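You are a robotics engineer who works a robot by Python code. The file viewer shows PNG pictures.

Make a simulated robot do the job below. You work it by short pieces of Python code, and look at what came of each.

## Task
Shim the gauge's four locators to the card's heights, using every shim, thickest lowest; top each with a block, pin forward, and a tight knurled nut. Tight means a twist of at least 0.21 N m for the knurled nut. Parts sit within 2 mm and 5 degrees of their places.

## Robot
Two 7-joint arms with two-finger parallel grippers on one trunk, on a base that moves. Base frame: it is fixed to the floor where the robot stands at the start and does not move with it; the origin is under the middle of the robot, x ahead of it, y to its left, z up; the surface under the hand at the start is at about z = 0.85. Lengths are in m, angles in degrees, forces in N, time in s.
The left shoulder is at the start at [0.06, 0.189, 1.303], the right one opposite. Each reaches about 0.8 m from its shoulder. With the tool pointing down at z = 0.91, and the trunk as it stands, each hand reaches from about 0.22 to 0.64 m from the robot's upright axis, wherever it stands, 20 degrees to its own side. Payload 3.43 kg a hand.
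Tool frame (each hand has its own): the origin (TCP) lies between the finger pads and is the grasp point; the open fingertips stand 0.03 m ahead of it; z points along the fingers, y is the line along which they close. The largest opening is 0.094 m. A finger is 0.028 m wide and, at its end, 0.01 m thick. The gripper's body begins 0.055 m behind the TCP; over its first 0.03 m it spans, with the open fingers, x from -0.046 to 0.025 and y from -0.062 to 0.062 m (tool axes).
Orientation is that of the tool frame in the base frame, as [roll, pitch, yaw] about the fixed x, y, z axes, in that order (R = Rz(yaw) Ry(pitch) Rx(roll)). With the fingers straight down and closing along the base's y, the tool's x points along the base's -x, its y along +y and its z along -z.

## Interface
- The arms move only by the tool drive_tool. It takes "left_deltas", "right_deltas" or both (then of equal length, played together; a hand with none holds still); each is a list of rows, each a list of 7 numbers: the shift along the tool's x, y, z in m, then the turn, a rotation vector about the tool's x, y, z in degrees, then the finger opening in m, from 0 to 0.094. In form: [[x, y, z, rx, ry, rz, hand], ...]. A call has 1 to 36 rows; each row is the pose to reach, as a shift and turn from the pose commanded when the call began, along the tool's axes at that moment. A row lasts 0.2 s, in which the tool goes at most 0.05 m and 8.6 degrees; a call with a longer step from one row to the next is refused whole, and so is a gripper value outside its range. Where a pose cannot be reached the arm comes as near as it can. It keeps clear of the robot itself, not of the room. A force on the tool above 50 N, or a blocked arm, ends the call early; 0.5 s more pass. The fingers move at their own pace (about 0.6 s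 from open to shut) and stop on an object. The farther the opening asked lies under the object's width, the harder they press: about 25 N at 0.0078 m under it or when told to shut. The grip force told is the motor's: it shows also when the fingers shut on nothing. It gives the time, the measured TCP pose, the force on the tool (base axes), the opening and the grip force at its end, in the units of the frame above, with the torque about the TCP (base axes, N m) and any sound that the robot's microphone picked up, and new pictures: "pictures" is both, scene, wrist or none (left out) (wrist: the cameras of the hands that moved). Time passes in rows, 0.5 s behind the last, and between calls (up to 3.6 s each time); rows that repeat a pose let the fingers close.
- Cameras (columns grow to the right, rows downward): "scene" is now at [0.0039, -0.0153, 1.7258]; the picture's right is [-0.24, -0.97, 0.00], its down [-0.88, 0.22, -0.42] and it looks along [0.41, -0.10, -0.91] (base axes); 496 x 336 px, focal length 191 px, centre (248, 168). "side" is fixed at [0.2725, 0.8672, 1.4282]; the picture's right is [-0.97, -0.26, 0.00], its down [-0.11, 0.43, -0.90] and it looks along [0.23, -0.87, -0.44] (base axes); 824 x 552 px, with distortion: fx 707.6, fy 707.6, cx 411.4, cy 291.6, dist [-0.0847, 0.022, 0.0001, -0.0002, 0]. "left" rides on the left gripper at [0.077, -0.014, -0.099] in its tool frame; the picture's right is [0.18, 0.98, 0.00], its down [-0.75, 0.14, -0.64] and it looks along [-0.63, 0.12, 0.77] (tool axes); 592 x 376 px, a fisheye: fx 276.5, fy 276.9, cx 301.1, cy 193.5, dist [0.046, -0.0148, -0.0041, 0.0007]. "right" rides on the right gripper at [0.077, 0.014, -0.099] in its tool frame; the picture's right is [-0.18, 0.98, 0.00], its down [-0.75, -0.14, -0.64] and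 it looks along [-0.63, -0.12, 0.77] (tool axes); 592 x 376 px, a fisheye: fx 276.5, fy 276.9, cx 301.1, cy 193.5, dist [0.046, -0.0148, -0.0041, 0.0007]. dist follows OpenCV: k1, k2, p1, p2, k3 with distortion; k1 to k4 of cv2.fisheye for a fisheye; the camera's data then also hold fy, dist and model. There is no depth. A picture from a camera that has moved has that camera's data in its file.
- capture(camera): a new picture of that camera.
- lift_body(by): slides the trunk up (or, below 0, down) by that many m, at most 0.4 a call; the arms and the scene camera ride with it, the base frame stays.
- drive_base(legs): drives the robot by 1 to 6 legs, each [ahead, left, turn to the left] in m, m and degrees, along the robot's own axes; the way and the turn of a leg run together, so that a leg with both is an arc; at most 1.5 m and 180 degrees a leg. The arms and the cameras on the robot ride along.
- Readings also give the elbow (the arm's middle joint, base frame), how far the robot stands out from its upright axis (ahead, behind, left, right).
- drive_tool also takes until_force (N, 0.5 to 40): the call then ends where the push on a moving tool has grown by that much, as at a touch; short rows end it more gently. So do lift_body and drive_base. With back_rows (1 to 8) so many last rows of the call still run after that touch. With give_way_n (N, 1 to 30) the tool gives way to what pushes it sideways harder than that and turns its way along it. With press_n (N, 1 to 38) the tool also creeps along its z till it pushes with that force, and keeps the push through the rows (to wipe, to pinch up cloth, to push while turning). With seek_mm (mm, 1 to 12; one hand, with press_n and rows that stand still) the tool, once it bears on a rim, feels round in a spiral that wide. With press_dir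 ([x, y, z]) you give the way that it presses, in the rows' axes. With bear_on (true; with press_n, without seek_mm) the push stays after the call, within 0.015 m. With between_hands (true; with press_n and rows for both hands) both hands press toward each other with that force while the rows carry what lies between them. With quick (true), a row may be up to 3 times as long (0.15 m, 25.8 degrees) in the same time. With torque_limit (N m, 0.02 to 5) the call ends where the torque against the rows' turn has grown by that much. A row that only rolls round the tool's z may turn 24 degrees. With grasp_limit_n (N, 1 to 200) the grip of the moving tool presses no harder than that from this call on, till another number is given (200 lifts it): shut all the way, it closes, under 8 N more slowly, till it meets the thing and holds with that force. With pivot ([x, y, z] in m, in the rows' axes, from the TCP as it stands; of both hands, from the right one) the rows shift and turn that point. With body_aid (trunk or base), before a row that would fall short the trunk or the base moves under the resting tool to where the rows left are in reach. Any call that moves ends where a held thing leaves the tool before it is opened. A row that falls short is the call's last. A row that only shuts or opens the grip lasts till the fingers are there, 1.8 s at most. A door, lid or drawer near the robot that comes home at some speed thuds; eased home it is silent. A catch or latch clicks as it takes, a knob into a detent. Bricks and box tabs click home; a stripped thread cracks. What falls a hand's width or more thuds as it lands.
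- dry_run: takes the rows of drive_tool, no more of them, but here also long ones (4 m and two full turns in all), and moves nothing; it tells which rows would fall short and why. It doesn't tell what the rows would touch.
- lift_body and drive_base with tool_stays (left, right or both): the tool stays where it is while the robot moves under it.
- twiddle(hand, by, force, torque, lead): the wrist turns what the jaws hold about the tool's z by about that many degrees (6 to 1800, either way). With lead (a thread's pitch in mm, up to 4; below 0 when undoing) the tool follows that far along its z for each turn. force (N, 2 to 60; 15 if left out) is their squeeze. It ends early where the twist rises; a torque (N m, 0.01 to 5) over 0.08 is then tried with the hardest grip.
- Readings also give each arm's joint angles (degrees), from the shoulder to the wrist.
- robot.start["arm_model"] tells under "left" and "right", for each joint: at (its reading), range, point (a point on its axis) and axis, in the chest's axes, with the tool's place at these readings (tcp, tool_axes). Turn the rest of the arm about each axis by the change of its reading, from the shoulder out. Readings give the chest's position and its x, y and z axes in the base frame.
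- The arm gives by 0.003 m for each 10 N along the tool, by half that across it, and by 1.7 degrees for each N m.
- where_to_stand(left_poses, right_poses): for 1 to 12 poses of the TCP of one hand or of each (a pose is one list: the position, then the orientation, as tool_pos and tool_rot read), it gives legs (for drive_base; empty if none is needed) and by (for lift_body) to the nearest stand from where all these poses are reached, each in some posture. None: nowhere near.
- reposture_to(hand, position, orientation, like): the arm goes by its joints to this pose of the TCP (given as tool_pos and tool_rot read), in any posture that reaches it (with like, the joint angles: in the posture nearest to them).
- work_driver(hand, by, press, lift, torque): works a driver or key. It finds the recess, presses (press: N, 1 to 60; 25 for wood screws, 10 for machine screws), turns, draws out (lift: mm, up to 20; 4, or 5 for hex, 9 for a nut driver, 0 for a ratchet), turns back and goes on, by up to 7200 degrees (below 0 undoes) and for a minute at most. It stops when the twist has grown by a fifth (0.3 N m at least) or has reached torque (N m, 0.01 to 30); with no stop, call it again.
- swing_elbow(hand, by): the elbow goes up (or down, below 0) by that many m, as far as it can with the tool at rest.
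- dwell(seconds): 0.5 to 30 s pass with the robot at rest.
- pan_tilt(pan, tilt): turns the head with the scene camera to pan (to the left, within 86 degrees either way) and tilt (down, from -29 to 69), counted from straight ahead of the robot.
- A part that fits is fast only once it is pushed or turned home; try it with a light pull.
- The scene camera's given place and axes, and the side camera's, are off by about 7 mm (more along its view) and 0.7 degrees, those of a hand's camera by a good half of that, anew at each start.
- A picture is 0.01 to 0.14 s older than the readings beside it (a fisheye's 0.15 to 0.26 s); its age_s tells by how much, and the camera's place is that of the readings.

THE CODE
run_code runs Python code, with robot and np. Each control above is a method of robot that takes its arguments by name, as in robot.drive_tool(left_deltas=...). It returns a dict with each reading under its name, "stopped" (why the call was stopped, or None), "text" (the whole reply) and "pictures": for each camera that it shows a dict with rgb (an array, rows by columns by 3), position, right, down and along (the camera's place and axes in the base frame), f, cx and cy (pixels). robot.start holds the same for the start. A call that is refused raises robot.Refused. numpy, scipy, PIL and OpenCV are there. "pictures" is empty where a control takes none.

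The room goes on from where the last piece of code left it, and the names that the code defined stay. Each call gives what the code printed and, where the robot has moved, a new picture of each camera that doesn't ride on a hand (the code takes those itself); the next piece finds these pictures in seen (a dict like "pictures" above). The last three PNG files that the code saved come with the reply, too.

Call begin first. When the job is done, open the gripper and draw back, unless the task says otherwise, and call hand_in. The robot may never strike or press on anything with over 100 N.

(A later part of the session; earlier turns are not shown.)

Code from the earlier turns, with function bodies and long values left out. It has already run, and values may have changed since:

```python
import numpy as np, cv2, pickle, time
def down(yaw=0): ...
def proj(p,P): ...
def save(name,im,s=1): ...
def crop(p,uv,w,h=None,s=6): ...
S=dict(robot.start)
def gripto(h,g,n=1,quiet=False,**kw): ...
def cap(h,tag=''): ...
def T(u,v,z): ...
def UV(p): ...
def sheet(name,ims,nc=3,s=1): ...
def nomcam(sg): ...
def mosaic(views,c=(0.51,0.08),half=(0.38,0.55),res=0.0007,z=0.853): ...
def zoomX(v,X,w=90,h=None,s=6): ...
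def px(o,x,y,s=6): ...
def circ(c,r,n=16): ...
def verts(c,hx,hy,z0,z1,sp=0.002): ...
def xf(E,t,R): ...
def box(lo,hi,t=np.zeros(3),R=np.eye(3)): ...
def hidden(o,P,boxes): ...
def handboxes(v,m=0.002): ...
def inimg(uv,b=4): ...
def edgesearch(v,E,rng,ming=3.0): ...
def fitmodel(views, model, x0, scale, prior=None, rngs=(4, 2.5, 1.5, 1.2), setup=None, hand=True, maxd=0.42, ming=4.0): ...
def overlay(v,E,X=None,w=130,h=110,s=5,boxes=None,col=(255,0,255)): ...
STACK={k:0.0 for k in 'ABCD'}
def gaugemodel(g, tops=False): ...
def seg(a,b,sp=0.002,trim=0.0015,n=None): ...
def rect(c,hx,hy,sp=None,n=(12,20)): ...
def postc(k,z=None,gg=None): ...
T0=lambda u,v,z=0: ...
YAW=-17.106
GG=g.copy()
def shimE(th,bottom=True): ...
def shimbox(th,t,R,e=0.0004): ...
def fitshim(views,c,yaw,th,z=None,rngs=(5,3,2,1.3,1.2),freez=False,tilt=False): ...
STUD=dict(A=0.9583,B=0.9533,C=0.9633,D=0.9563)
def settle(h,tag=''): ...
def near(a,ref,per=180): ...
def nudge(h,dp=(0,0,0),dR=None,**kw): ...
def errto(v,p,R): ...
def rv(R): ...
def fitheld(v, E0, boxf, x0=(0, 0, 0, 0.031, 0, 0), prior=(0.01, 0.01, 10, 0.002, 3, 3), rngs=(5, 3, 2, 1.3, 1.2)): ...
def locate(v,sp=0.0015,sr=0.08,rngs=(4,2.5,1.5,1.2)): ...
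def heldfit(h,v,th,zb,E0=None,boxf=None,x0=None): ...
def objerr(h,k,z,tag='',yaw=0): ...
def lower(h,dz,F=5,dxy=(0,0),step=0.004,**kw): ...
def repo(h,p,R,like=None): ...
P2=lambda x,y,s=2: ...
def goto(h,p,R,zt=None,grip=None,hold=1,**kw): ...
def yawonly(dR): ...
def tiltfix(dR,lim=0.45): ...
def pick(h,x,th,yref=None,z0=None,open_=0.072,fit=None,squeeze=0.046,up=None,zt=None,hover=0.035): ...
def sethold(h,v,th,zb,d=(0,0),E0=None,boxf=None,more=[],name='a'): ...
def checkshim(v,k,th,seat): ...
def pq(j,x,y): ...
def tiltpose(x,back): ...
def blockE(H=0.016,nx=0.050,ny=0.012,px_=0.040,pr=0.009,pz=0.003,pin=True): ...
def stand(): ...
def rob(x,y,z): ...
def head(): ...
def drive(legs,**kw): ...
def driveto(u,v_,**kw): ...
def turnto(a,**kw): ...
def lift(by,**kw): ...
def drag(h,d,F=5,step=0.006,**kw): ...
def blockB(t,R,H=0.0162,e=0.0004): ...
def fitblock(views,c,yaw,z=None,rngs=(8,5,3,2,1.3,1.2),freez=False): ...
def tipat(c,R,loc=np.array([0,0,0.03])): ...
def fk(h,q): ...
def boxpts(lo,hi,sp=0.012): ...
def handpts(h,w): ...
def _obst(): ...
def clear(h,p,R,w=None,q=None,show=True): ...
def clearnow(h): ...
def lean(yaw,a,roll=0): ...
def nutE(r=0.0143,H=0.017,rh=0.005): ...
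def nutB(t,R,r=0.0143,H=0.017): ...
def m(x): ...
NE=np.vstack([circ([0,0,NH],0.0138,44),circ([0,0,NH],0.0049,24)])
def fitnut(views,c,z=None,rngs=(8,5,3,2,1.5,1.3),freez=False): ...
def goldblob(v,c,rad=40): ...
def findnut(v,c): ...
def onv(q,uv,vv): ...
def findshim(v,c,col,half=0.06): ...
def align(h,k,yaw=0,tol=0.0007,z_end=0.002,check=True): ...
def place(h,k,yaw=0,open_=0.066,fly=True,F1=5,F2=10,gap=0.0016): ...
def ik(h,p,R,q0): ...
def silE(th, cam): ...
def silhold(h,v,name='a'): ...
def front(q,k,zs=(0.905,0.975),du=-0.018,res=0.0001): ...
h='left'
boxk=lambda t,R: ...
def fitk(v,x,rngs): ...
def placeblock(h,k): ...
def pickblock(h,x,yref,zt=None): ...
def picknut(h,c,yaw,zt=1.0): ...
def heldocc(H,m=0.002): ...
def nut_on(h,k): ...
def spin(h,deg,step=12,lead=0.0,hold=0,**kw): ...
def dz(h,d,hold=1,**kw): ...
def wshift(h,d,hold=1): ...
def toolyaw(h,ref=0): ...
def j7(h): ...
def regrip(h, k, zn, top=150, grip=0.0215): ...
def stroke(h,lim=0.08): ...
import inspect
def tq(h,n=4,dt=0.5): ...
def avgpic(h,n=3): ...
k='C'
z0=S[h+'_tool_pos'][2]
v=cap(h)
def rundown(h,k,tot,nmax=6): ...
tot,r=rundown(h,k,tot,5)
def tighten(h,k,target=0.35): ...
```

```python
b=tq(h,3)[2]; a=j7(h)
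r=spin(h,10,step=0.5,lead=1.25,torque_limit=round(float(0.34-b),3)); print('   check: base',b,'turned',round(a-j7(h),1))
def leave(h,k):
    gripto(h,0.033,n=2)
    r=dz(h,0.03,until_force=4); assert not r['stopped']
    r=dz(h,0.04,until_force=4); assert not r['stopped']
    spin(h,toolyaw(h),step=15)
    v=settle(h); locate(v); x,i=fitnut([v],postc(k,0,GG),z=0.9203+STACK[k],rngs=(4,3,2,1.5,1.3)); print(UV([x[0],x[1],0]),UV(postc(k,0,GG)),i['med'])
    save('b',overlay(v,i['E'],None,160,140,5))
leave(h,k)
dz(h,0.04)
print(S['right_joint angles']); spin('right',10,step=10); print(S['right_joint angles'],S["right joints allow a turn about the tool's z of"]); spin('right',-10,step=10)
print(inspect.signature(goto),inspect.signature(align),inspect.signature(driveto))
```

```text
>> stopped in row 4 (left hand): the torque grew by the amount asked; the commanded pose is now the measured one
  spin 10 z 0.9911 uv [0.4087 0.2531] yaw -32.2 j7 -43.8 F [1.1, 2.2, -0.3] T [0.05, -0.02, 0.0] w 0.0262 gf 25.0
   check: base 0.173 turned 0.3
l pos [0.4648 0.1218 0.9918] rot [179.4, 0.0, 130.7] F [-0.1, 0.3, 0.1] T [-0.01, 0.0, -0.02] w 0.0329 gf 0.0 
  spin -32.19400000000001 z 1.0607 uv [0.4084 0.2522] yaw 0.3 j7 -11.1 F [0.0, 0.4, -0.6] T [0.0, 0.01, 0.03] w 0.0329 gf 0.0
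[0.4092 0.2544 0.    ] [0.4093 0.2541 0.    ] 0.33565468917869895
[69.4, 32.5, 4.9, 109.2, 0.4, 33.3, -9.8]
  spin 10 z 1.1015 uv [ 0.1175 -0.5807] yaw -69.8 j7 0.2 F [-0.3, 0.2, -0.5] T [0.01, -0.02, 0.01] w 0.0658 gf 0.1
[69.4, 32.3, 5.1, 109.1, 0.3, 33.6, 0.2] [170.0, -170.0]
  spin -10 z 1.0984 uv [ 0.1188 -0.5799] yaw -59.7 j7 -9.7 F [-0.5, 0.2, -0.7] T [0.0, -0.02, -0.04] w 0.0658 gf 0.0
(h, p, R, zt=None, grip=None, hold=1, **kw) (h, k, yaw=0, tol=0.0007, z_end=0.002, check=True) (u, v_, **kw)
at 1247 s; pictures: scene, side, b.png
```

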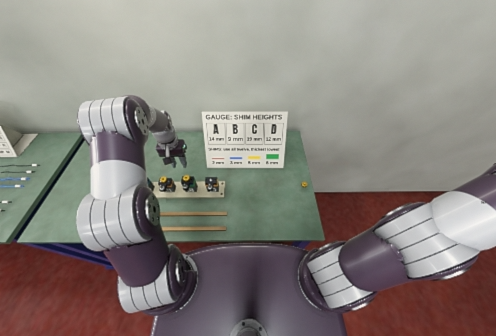

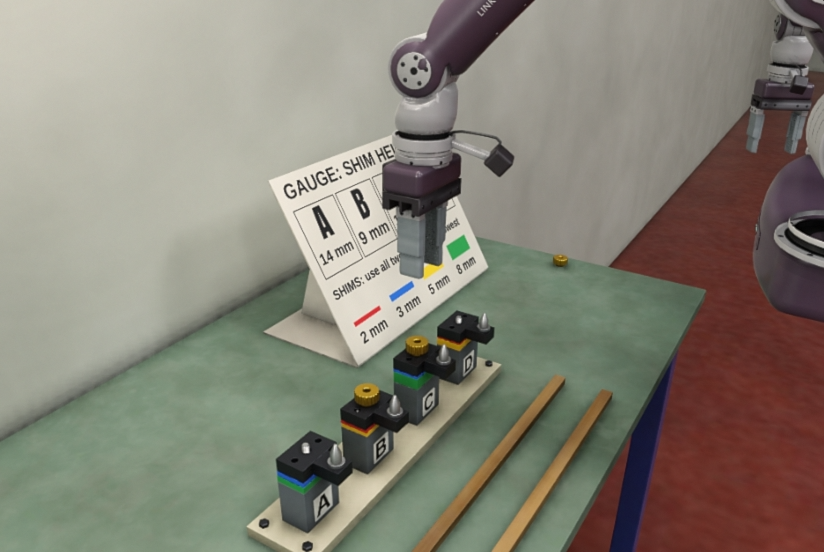

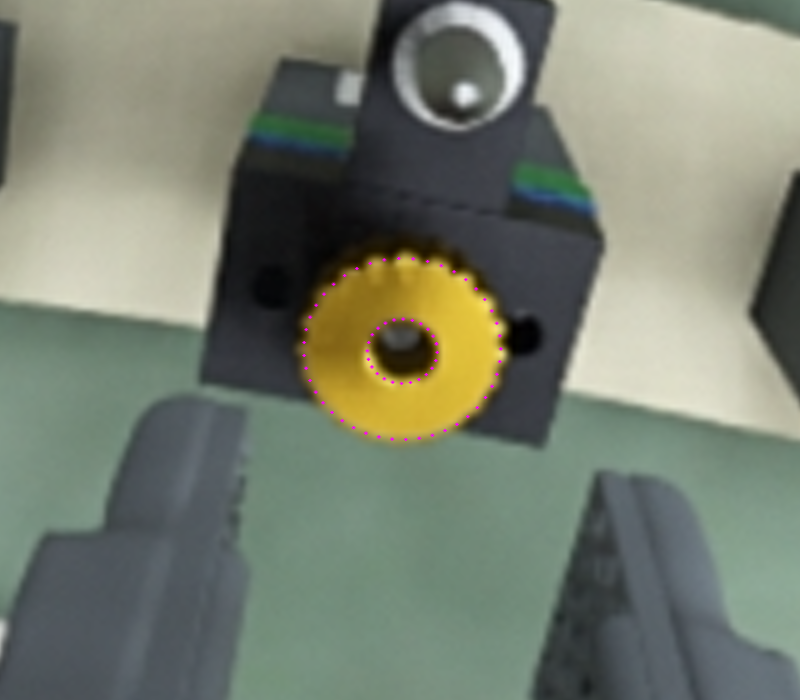

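```python
h='right'
xh,ih=picknut(h,T(0.432,-0.320,0),YAW-10,zt=1.05)
```

```text
seen [ 0.4326 -0.3202] 68 0.44
  in tool [-0.7  0.3 50.7] 0.46
  in tool [-1.8  0.3 45.4] 0.62
  in tool [ 0.1  0.6 33.2] 0.47
r pos [ 0.3181 -0.4341  0.8831] rot [-179.9, -0.2, 153.0] F [0.9, 0.6, -0.7] T [-0.01, 0.01, 0.02] w 0.0263 gf 22.5 
  held [-0.8   0.78 33.06] zb 33.1 47 0.35 w 0.0263 [13.1, 65.8, 9.4, 77.4, 0.0, 27.4, -3.0]
at 1261 s; pictures: scene, side, p0.png, a.png
```

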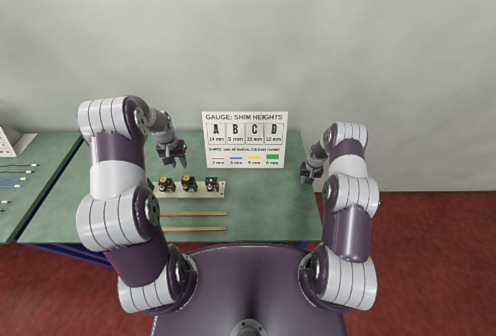

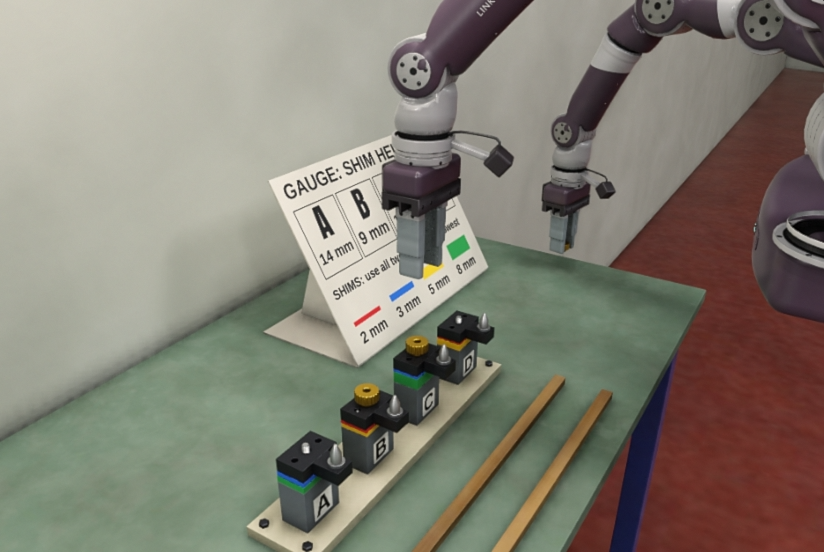

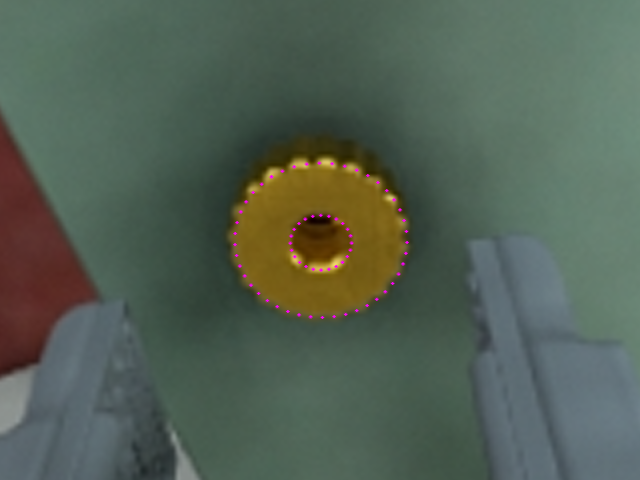

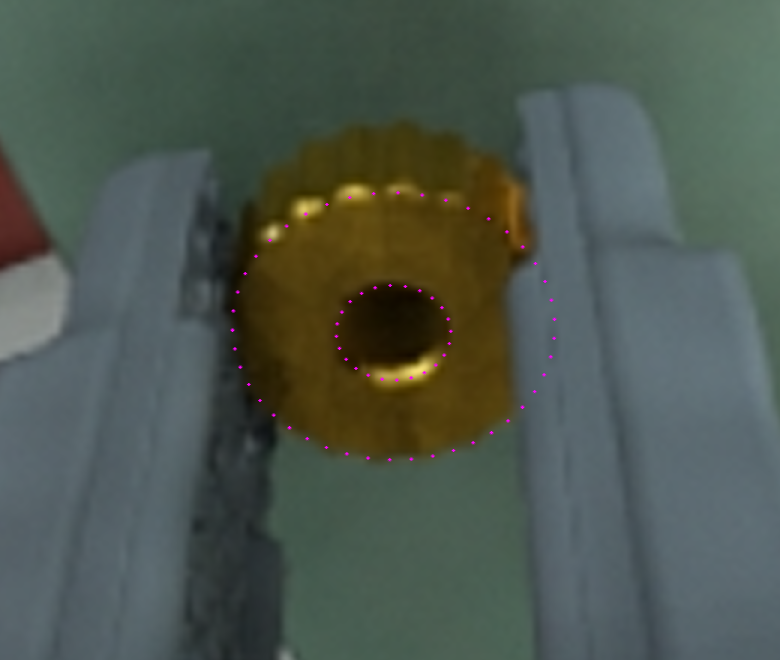

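```python
goto(h,T(0.36,-0.30,1.08),down(YAW),zt=1.08,quiet=True)
r=driveto(-0.03,0.24); print(stand(), r['stopped'] if isinstance(r,dict) else r)
print(UV(S['left_tool_pos']),UV(S['right_tool_pos']),S['right_joint angles'],S['right_gripper_width'])
```

```text
stand [-0.0273  0.2365 -0.194 ] stopped None out [0.536, 0.251, 0.328, 0.318] chest z 1.2746
[-0.0273  0.2365 -0.194 ] None
[0.4585 0.5176 1.1001] [ 0.4111 -0.034   1.0816] [12.2, 31.3, 12.0, 105.5, -0.3, 30.8, -11.6] 0.0263
at 1266 s; pictures: scene, side
```

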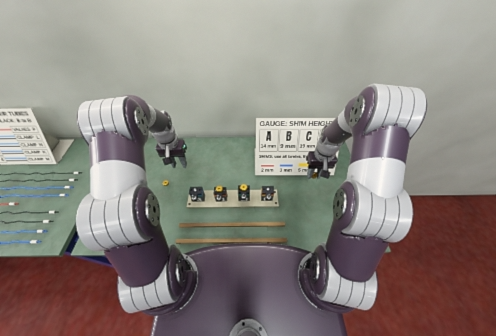

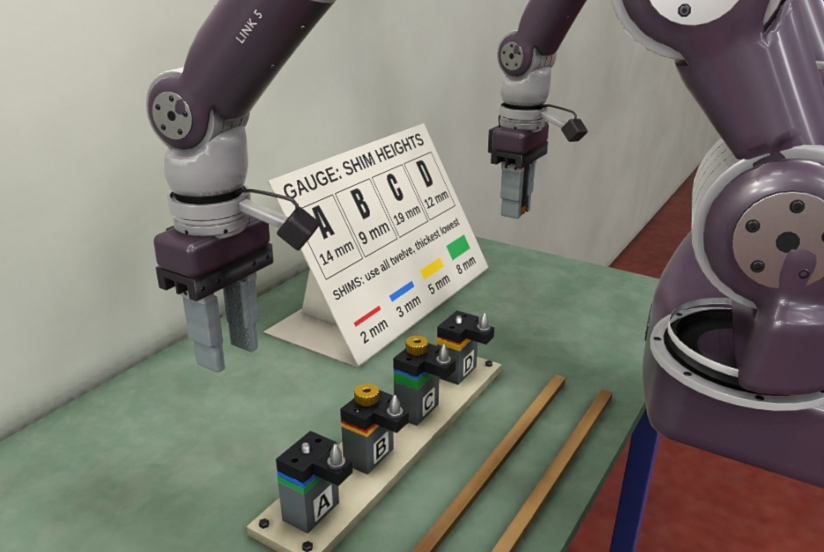

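```python
k='D'
v,de=nut_on(h,k)
```

```text
loc [-0.93  0.39 -0.65] [ 0.11  0.02 -0.04] 169 0.12 | obj err uvz [ 2.68  1.45 -0.19] rot [ 0.05  0.22 -0.09]
  loc [-0.37 -0.25 -0.49] [0.11 0.01 0.08] 165 0.12 | obj err uvz [-0.63 -0.48 -0.06] rot [-0.02  0.12 -0.08]
  loc [ 0.09 -0.86 -0.25] [ 0.12 -0.01  0.02] 176 0.12 | obj err uvz [-0.9  -0.06 -0.6 ] rot [ 0.    0.12 -0.09]
  loc [ 0.24 -0.72  0.08] [0.06 0.01 0.06] 171 0.11 | obj err uvz [-0.97 -0.62  0.32] rot [ 0.02  0.1  -0.09]
  loc [-0.35 -0.03  0.68] [0.12 0.   0.05] 173 0.11 | obj err uvz [-0.08 -0.18  1.37] rot [ 0.02  0.09 -0.08]
  loc [-0.27 -0.02  0.7 ] [ 0.11 -0.    0.05] 173 0.12 | obj err uvz [-0.06 -0.19 -1.66] rot [ 0.03  0.09 -0.08]
   >> stopped in row 7 (right hand): the force on the tool changed by as much as was asked; the commanded pose now lies on the row's line, as far along as the tool got
r pos [0.433  0.0167 0.9878] rot [180.0, 0.2, 163.1] F [0.7, 2.4, 0.1] T [0.06, -0.01, 0.04] w 0.0263 gf 23.0 STOP: stopped in row 7 (right hand): the force on the tool changed by as much as was asked; the commanded pose now lies on the row's line, as far along as the tool got
  loc [-0.08  0.02  0.07] [0.11 0.05 0.04] 172 0.11 | obj err uvz [-0.54  0.21  1.24] rot [-0.04  0.12 -0.08]
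  nut bottom below stud top by 1.24 F [0.17, 1.08, -0.85] [-14.2, 42.9, 18.1, 99.2, -0.2, 19.6, 14.3]
at 1277 s; pictures: scene, side, a.png
```

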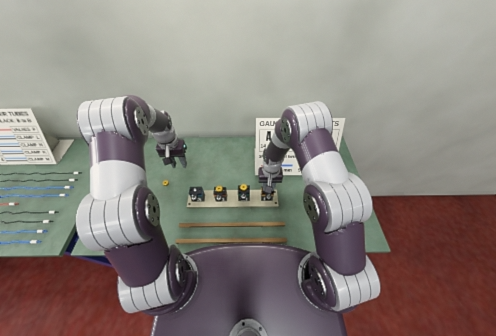

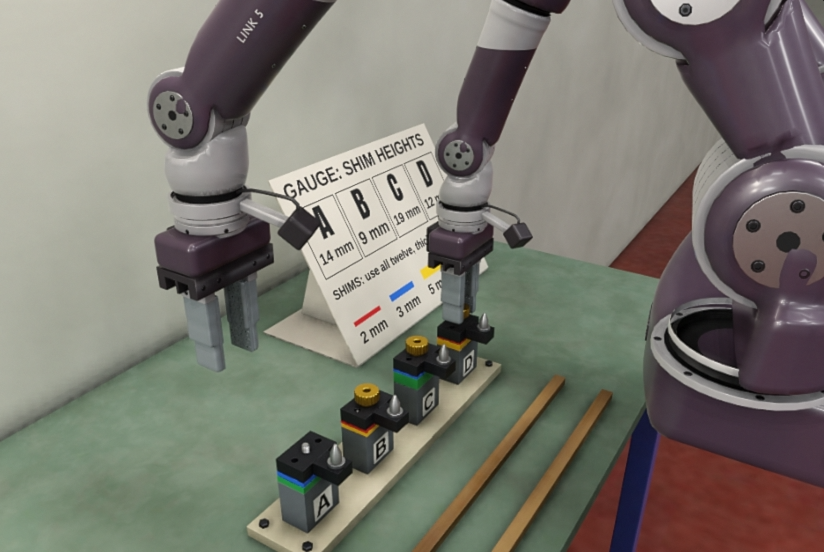

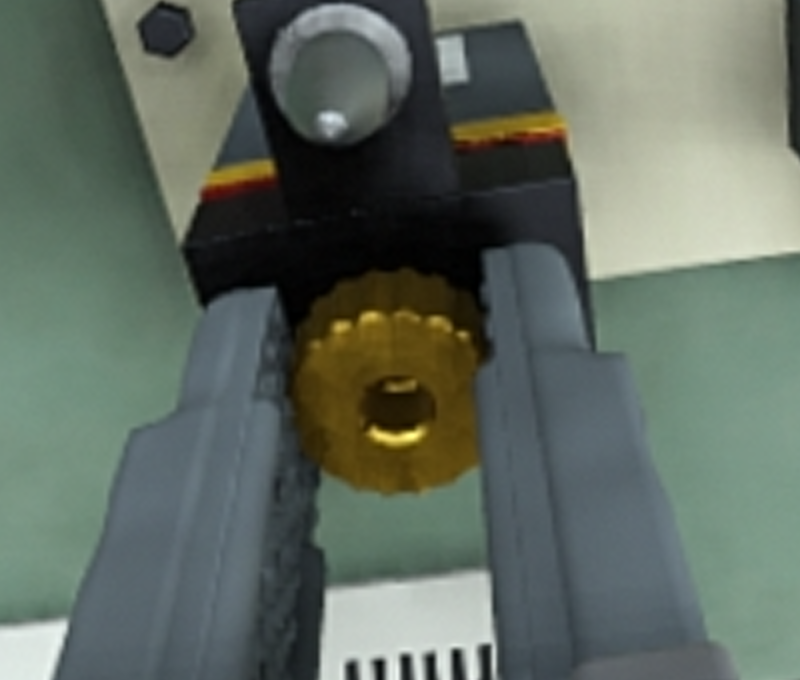

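```python
spin(h,0.01,hold=8,press_n=4)
v,i,dp,dR,de=objerr(h,k,STUD[k]); print(de*1000,S[h+'_mean force'])
x2,i2=fitheld(v,NE,lambda t,R:[],x0=tuple(xh),prior=(.01,.01,0.001,0.005,0.2,0.2),rngs=(4,3,2,1.5,1.3)); print(np.round(x2,4),i2['med'],np.round(xh,4))
save('a',overlay(v,i2['E'],None,130,110,6))
```

```text
spin 0.01 z 0.9858 uv [0.409  0.1437] yaw 0.0 j7 14.4 F [0.0, 1.8, 1.5] T [0.05, -0.01, 0.0] w 0.0263 gf 23.0
  loc [-0.84  0.1   1.04] [0.12 0.04 0.03] 170 0.11 | obj err uvz [-0.52 -0.16  2.8 ] rot [-0.04  0.11 -0.07]
[-0.541  -0.0027  2.8023] [0.07, 1.21, 2.75]
[ 0.0006  0.0011  0.      0.0316  0.0556 -0.0355] 0.403554887909949 [-0.0008  0.0008  0.      0.0331  0.0326 -0.0099]
at 1280 s; pictures: scene, side, a.png
```

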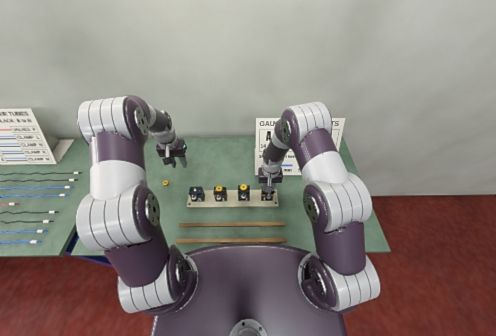

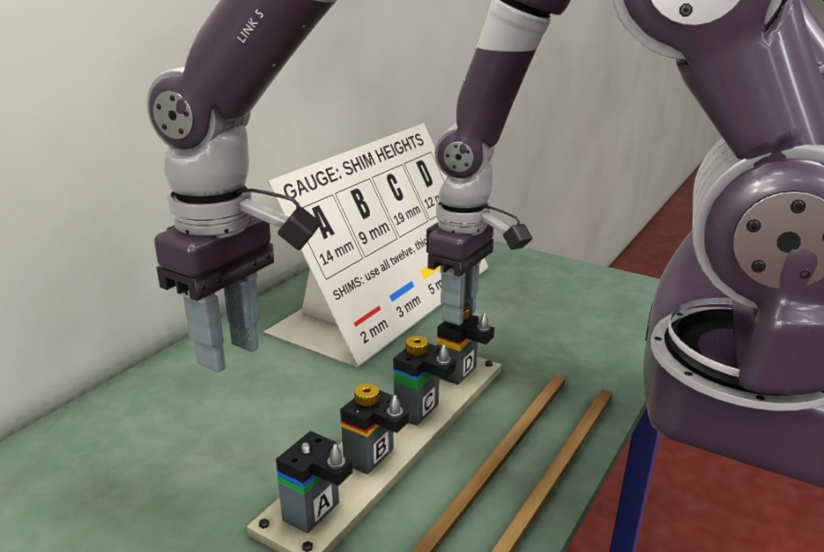

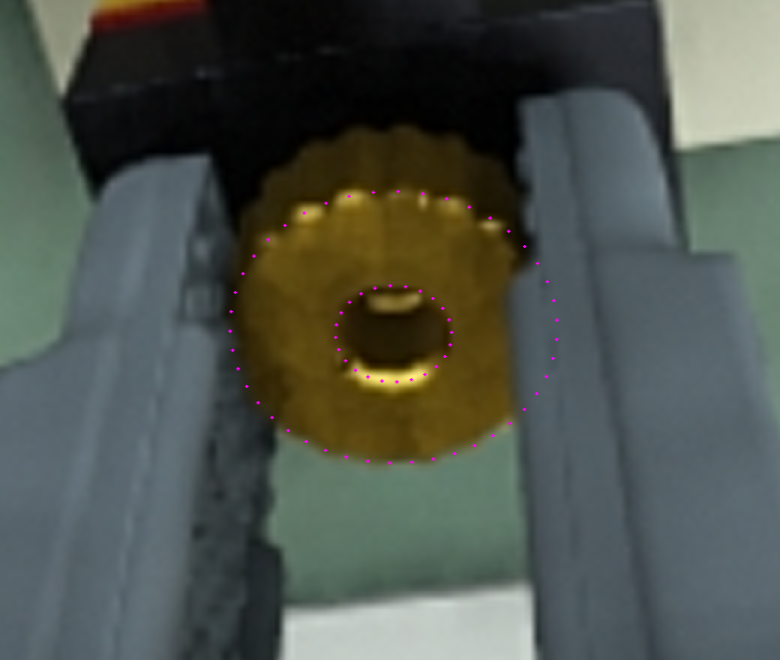

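```python
r=spin(h,150,step=8,press_n=4,torque_limit=0.15,pivot=[-0.0004,0,0]); tot=150
z0=S[h+'_tool_pos'][2]
r=dz(h,0.003,hold=3,until_force=4); print('pull',r['stopped'],S[h+'_tool_pos'][2]-z0,S[h+'_ft_force'],S[h+'_mean force'])
v=cap(h); save('a',crop(v,proj(v,postc(k,STUD[k],GG)),200,170,4)[0])
```

```text
spin 150 z 0.9853 uv [0.4093 0.1436] yaw -150.4 j7 164.1 F [-1.7, 1.8, 4.9] T [0.02, -0.05, 0.03] w 0.0263 gf 23.0
   >> stopped in row 2 (right hand): the force on the tool changed by as much as was asked; the commanded pose now lies on the row's line, as far along as the tool got
pull stopped in row 2 (right hand): the force on the tool changed by as much as was asked; the commanded pose now lies on the row's line, as far along as the tool got 0.0 [0.9, 1.5, -0.2] [0.07, 1.21, 2.75]
at 1285 s; pictures: scene, side, a.png
```

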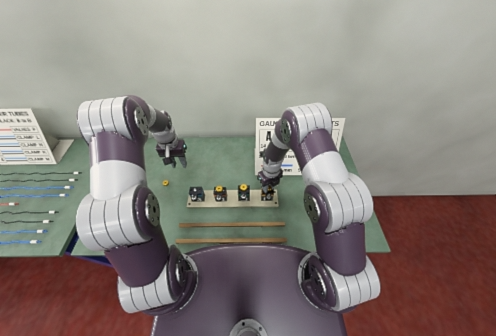

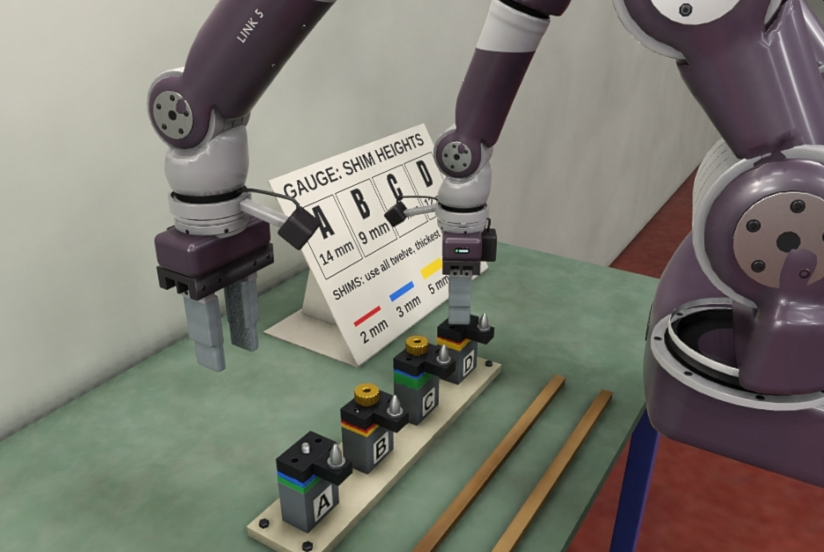

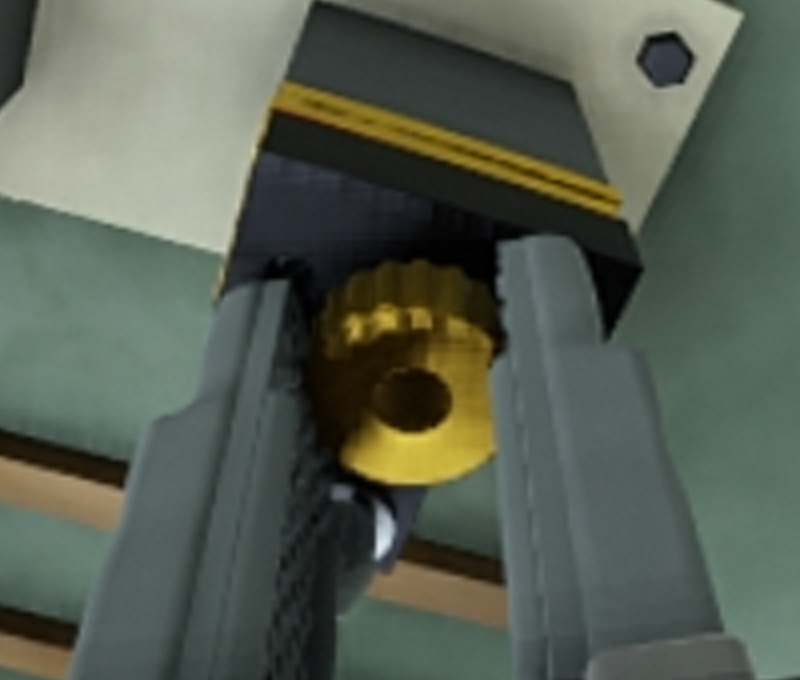

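```python
z0=S[h+'_tool_pos'][2]
r=dz(h,0.003,hold=3,until_force=3); print('pull',r['stopped'],S[h+'_tool_pos'][2]-z0,S[h+'_ft_force'])
if r['stopped']:
    tot,r=rundown(h,k,tot,2)
```

```text
>> stopped in row 2 (right hand): the force on the tool changed by as much as was asked; the commanded pose now lies on the row's line, as far along as the tool got
pull stopped in row 2 (right hand): the force on the tool changed by as much as was asked; the commanded pose now lies on the row's line, as far along as the tool got 0.0 [-0.4, 0.4, -0.4]
  spin -150.494 z 0.9857 uv [0.4103 0.1443] yaw 0.0 j7 14.0 F [0.5, 0.1, 0.7] T [0.01, 0.02, 0.05] w 0.0331 gf 0.2
  nut off [0.74 0.04] tool err [0.   0.37 2.51]
  spin -150 z 0.989 uv [0.4087 0.1437] yaw 150.2 j7 -136.3 F [0.4, -0.3, 0.5] T [-0.02, 0.02, 0.01] w 0.0331 gf 0.0
  spin 301.5 z 0.9853 uv [0.4104 0.1433] yaw -151.5 j7 165.0 F [4.6, -1.0, 1.5] T [-0.05, -0.14, 0.02] w 0.0266 gf 15.0
total 452 None
  spin -151.794 z 0.9826 uv [0.4086 0.1437] yaw 0.4 j7 13.8 F [-0.4, 0.0, 0.3] T [0.03, -0.02, 0.0] w 0.0333 gf 0.1
  nut off [ 0.75 -0.1 ] tool err [0.57 0.55 3.43]
  spin -150 z 0.9857 uv [0.4084 0.1435] yaw 150.4 j7 -136.2 F [-0.3, 0.3, -0.1] T [-0.03, 0.03, 0.03] w 0.0333 gf 0.1
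  spin 301.1 z 0.9854 uv [0.41   0.1443] yaw -150.8 j7 164.7 F [2.2, 1.2, 2.0] T [-0.01, -0.09, -0.04] w 0.0273 gf 14.2
total 752 None
at 1316 s; pictures: scene, side, a.png
```

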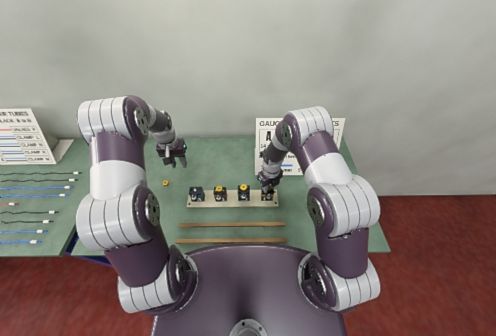

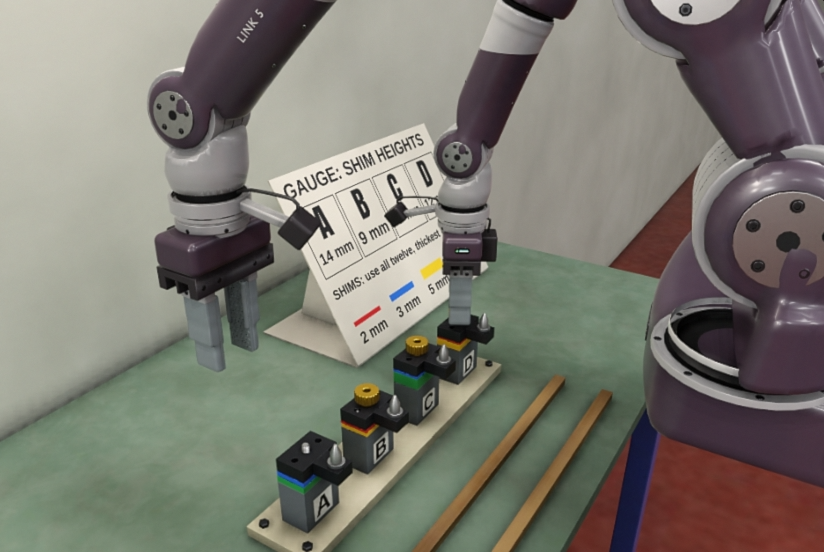

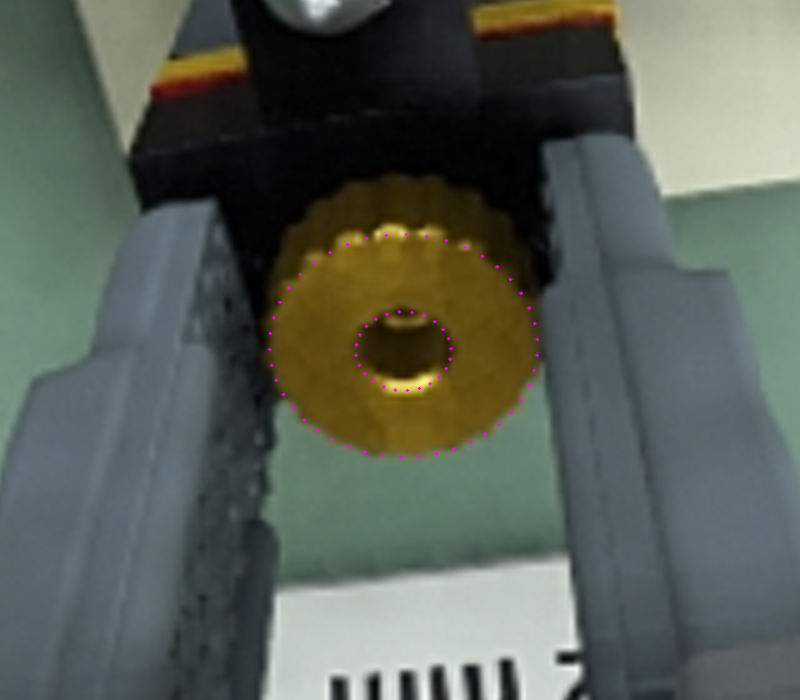

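```python
tot,r=rundown(h,k,tot,3)
```

```text
spin -150.894 z 0.9848 uv [0.4082 0.144 ] yaw 0.4 j7 13.2 F [0.3, -0.5, -0.7] T [0.01, 0.0, 0.02] w 0.0328 gf 0.0
  nut off [ 0.58 -0.03] tool err [1.23 0.3  1.75]
  spin -150 z 0.9855 uv [0.4091 0.1432] yaw 150.2 j7 -136.3 F [0.3, 0.9, -0.4] T [-0.01, 0.02, -0.03] w 0.0328 gf 0.0
  spin 300.7 z 0.9828 uv [0.4095 0.1448] yaw -150.8 j7 164.3 F [0.0, -1.2, 0.8] T [0.01, -0.03, 0.05] w 0.0274 gf 14.9
total 1052 None
  spin -150.69400000000002 z 0.9843 uv [0.4094 0.1431] yaw 0.1 j7 13.7 F [-0.1, 0.4, 0.1] T [0.01, -0.01, 0.0] w 0.0335 gf 0.1
  nut off [ 0.47 -0.15] tool err [-0.24  0.63  2.02]
  spin -150 z 0.9843 uv [0.4081 0.1435] yaw 150.0 j7 -136.2 F [-0.2, 0.4, 1.1] T [-0.02, 0.0, 0.02] w 0.0335 gf 0.2
  spin 301.4 z 0.9837 uv [0.4084 0.1431] yaw -151.7 j7 165.4 F [-0.3, -1.4, 2.3] T [0.01, 0.0, 0.05] w 0.0264 gf 14.0
total 1354 None
  spin -151.394 z 0.9835 uv [0.4094 0.1437] yaw 0.2 j7 12.7 F [0.6, -0.5, -0.1] T [-0.02, -0.02, 0.04] w 0.0331 gf 0.0
  nut off [ 0.46 -0.03] tool err [0.23 0.58 2.27]
  spin -150 z 0.9845 uv [0.4086 0.1446] yaw 150.2 j7 -136.3 F [0.4, 0.2, 0.1] T [0.01, 0.01, 0.0] w 0.0331 gf 0.0
   >> stopped in row 9 (right hand): the torque grew by the amount asked; the commanded pose is now the measured one
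  spin 301.4 z 0.9832 uv [0.4093 0.1446] yaw 77.7 j7 -63.9 F [0.5, 0.8, 0.4] T [0.01, -0.05, -0.05] w 0.0264 gf 14.0
total 1427 stopped in row 9 (right hand): the torque grew by the amount asked; the commanded pose is now the measured one
at 1356 s; pictures: scene, side, a.png
```

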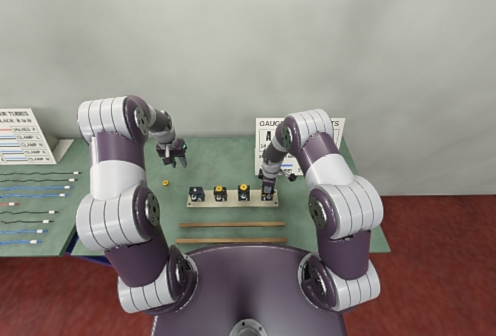

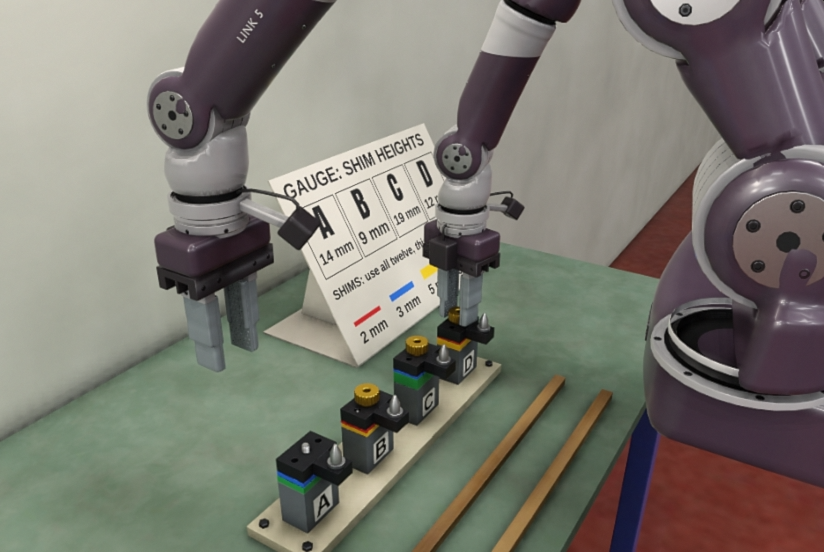

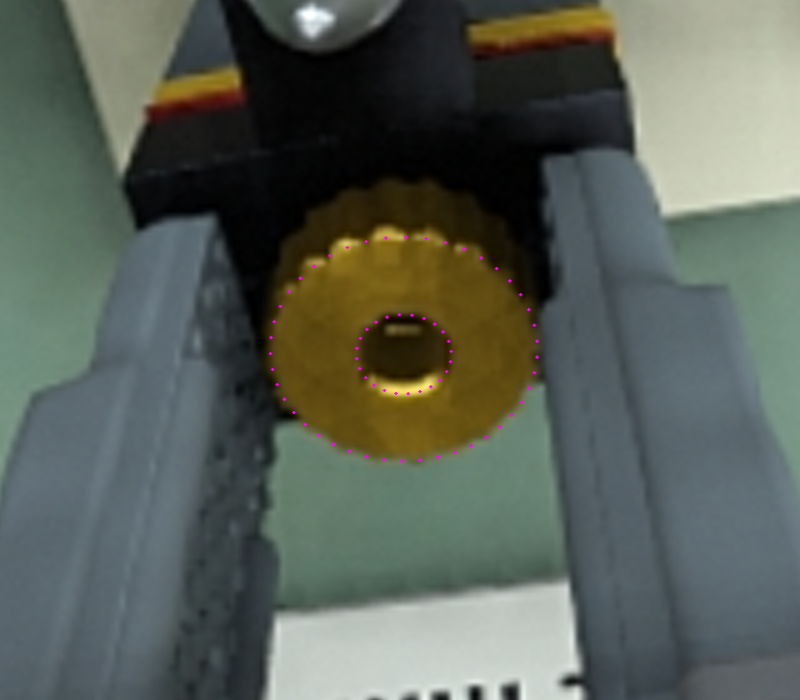

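```python
print(tighten(h,k))
```

```text
spin 72 z 0.9843 uv [0.4099 0.1443] yaw 6.5 j7 8.0 F [2.5, -2.7, -0.3] T [-0.05, -0.09, 0.24] w 0.0259 gf 24.6
   base -0.027 turned 71.9
   >> stopped in row 27 (right hand): the torque grew by the amount asked; the commanded pose is now the measured one
  spin 72 z 0.9842 uv [0.4096 0.1438] yaw -44.3 j7 58.2 F [-1.6, -0.7, -0.3] T [-0.01, -0.04, -0.08] w 0.0259 gf 24.8
   base 0.11 turned 122.1
   >> stopped in row 29 (right hand): the torque grew by the amount asked; the commanded pose is now the measured one
  spin 16 z 0.9838 uv [0.4089 0.144 ] yaw -57.3 j7 70.7 F [0.2, 0.8, 0.1] T [0.03, -0.02, 0.03] w 0.026 gf 24.7
   check: base -0.017 turned 12.8
True
at 1386 s; pictures: scene, side, a.png
```

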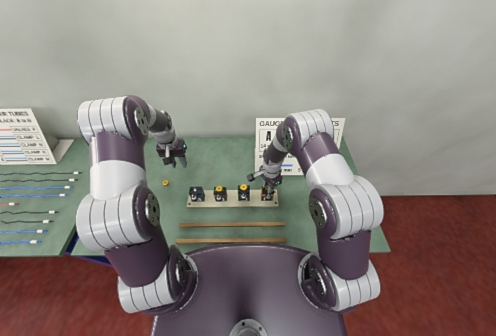

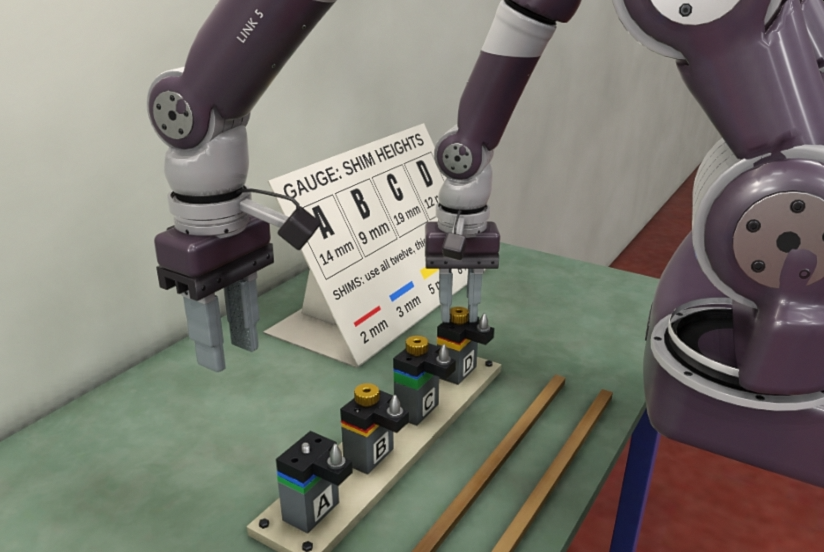

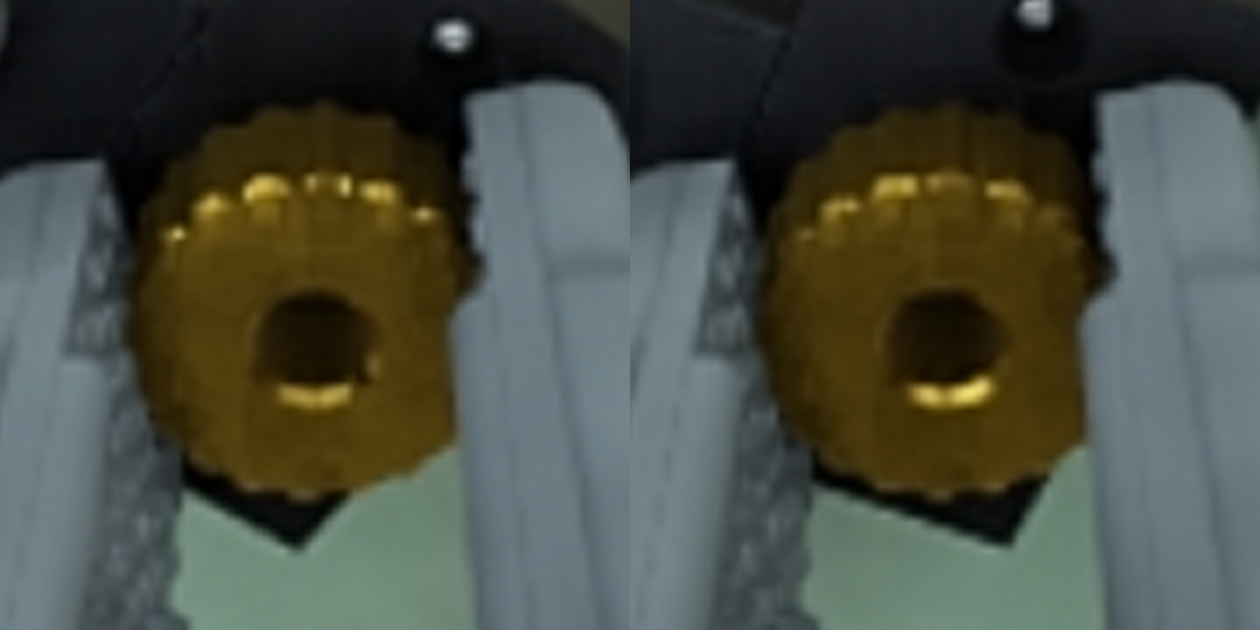

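```python
leave(h,k)
goto(h,T(0.36,-0.06,1.10),down(YAW),zt=1.10,quiet=True)
r=driveto(-0.01,0.29); print(stand())
h='left'
xh,ih=picknut(h,T(0.5018,0.6604,0),YAW+10,zt=1.08)
```

```text
r pos [0.4332 0.0168 0.984 ] rot [180.0, -0.2, 105.6] F [-0.7, 0.3, -0.7] T [0.03, 0.01, -0.01] w 0.033 gf 0.2 
  spin -57.294000000000004 z 1.0534 uv [0.4106 0.1417] yaw 0.4 j7 12.8 F [-0.1, 0.2, 0.0] T [0.01, 0.01, 0.01] w 0.033 gf 0.0
[0.4092 0.1441 0.    ] [0.4093 0.144  0.    ] 0.28175707228669544
stand [-0.0099  0.2922 -0.194 ] stopped None out [0.535, 0.25, 0.327, 0.341] chest z 1.2731
[-0.0099  0.2922 -0.194 ]
  seen [0.5013 0.6606] 68 0.37
  in tool [ 1.5 -0.1 51.7] 0.32
  in tool [ 0.3  0.2 41.8] 0.34
  in tool [ 0.4  0.8 35.4] 0.37
l pos [0.6731 0.4827 0.8852] rot [-179.9, -0.3, 173.0] F [0.4, -0.5, -0.1] T [0.02, 0.0, -0.01] w 0.027 gf 24.2 
  held [ 0.58  0.27 35.06] zb 35.3 52 0.39 w 0.027 [21.5, 62.3, 24.6, 57.0, 0.0, 36.3, -11.5]
at 1409 s; pictures: scene, side, b.png, p0.png, a.png
```

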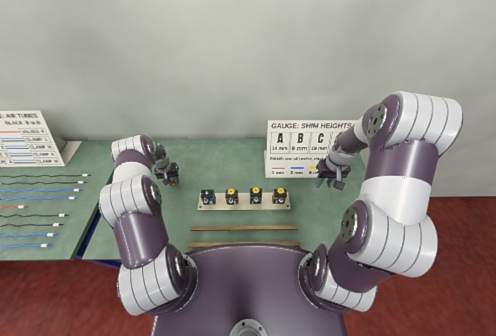

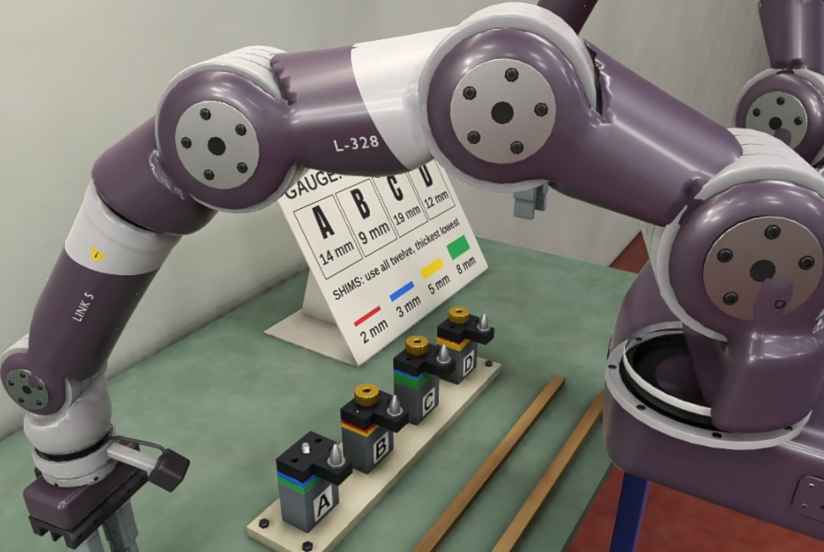

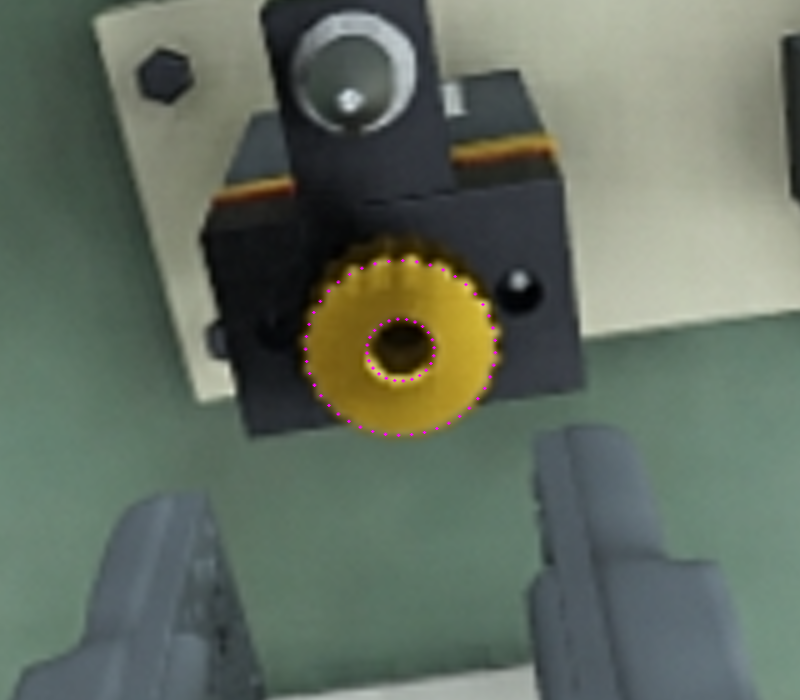

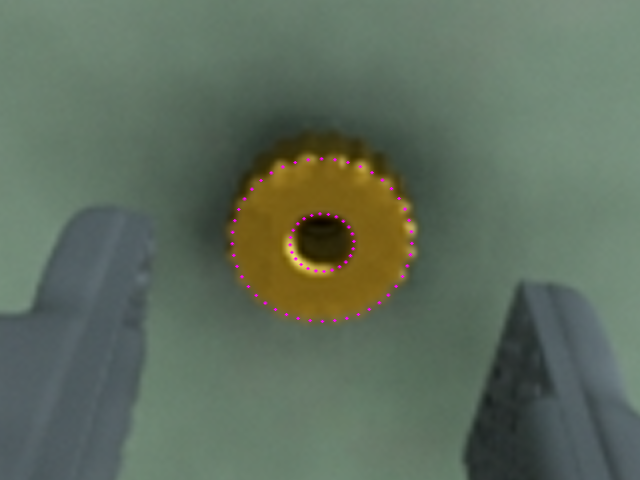

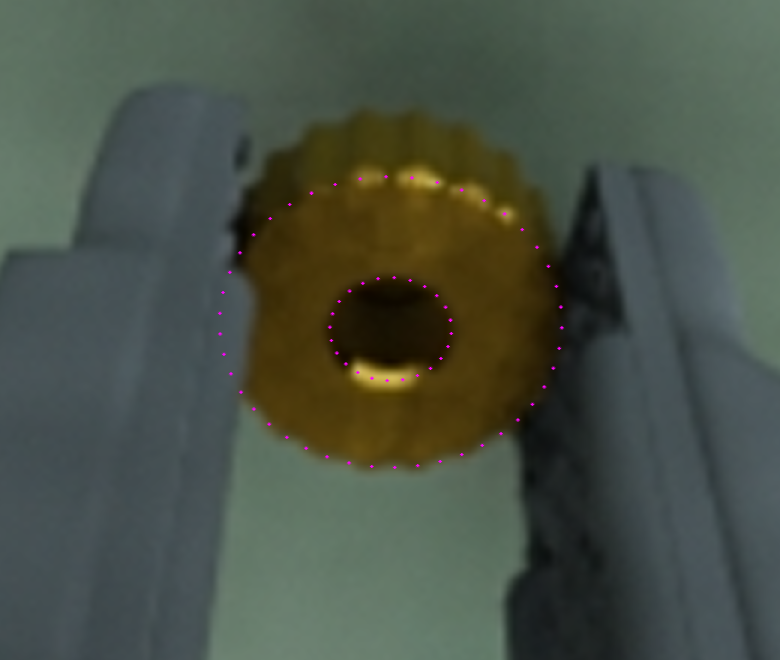

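```python
k='A'
v,de=nut_on(h,k)
spin(h,0.01,hold=8,press_n=4)
v,i,dp,dR,de=objerr(h,k,STUD[k]); print(de*1000,S[h+'_mean force'])
```

```text
loc [-0.56  0.39  0.53] [-0.02  0.02  0.03] 171 0.11 | obj err uvz [ 1.21  0.83 -3.16] rot [0.   0.18 0.09]
  loc [ 0.15  0.72 -0.48] [ 0.02 -0.09  0.08] 171 0.14 | obj err uvz [-1.24  0.6   0.92] rot [-0.05  0.22  0.09]
  loc [0.73 0.21 0.31] [ 0.02 -0.07  0.07] 169 0.13 | obj err uvz [-1.31 -0.13 -0.44] rot [-0.08  0.26  0.07]
  loc [-0.09  1.06 -0.58] [ 0.04 -0.04  0.05] 171 0.14 | obj err uvz [-0.39 -0.63  0.39] rot [-0.06  0.23  0.08]
  loc [0.03 0.6  0.58] [ 0.04 -0.03  0.06] 177 0.15 | obj err uvz [ 0.44 -0.18  0.4 ] rot [0.   0.22 0.1 ]
  loc [ 0.32  0.13 -0.73] [ 0.04 -0.04  0.05] 171 0.14 | obj err uvz [0.55 0.15 0.41] rot [-0.05  0.26  0.08]
  loc [ 0.26  0.09 -0.68] [ 0.04 -0.08 -0.  ] 176 0.15 | obj err uvz [ 0.37 -0.56  0.35] rot [-0.06  0.17  0.09]
  loc [-0.81  0.37 -0.81] [ 0.06 -0.06  0.04] 174 0.13 | obj err uvz [ 0.06 -0.2  -1.15] rot [-0.03  0.23  0.09]
   >> stopped in row 7 (left hand): the force on the tool changed by as much as was asked; the commanded pose now lies on the row's line, as far along as the tool got
l pos [0.5319 0.333  0.9898] rot [180.0, 0.3, 162.8] F [0.4, 1.8, -0.3] T [0.0, -0.04, 0.01] w 0.027 gf 25.0 STOP: stopped in row 7 (left hand): the force on the tool changed by as much as was asked; the commanded pose now lies on the row's line, as far along as the tool got
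  loc [-0.45 -0.15 -0.34] [ 0.01 -0.04  0.04] 162 0.14 | obj err uvz [-0.23 -0.22  3.33] rot [-0.08  0.3   0.08]
  nut bottom below stud top by 3.33 F [0.12, 0.94, -0.59] [-1.1, 28.6, 40.0, 91.4, -0.1, 19.7, 1.0]
  spin 0.01 z 0.9898 uv [0.4104 0.4747] yaw -0.1 j7 1.0 F [0.0, 1.9, 5.7] T [-0.01, 0.01, 0.0] w 0.027 gf 25.1
  loc [-0.48 -0.17 -0.32] [ 0.01 -0.05  0.04] 163 0.14 | obj err uvz [-0.22 -0.21  3.35] rot [-0.1   0.32  0.08]
[-0.2723 -0.1407  3.353 ] [-0.04, 1.41, 5.22]
at 1427 s; pictures: scene, side, a.png
```

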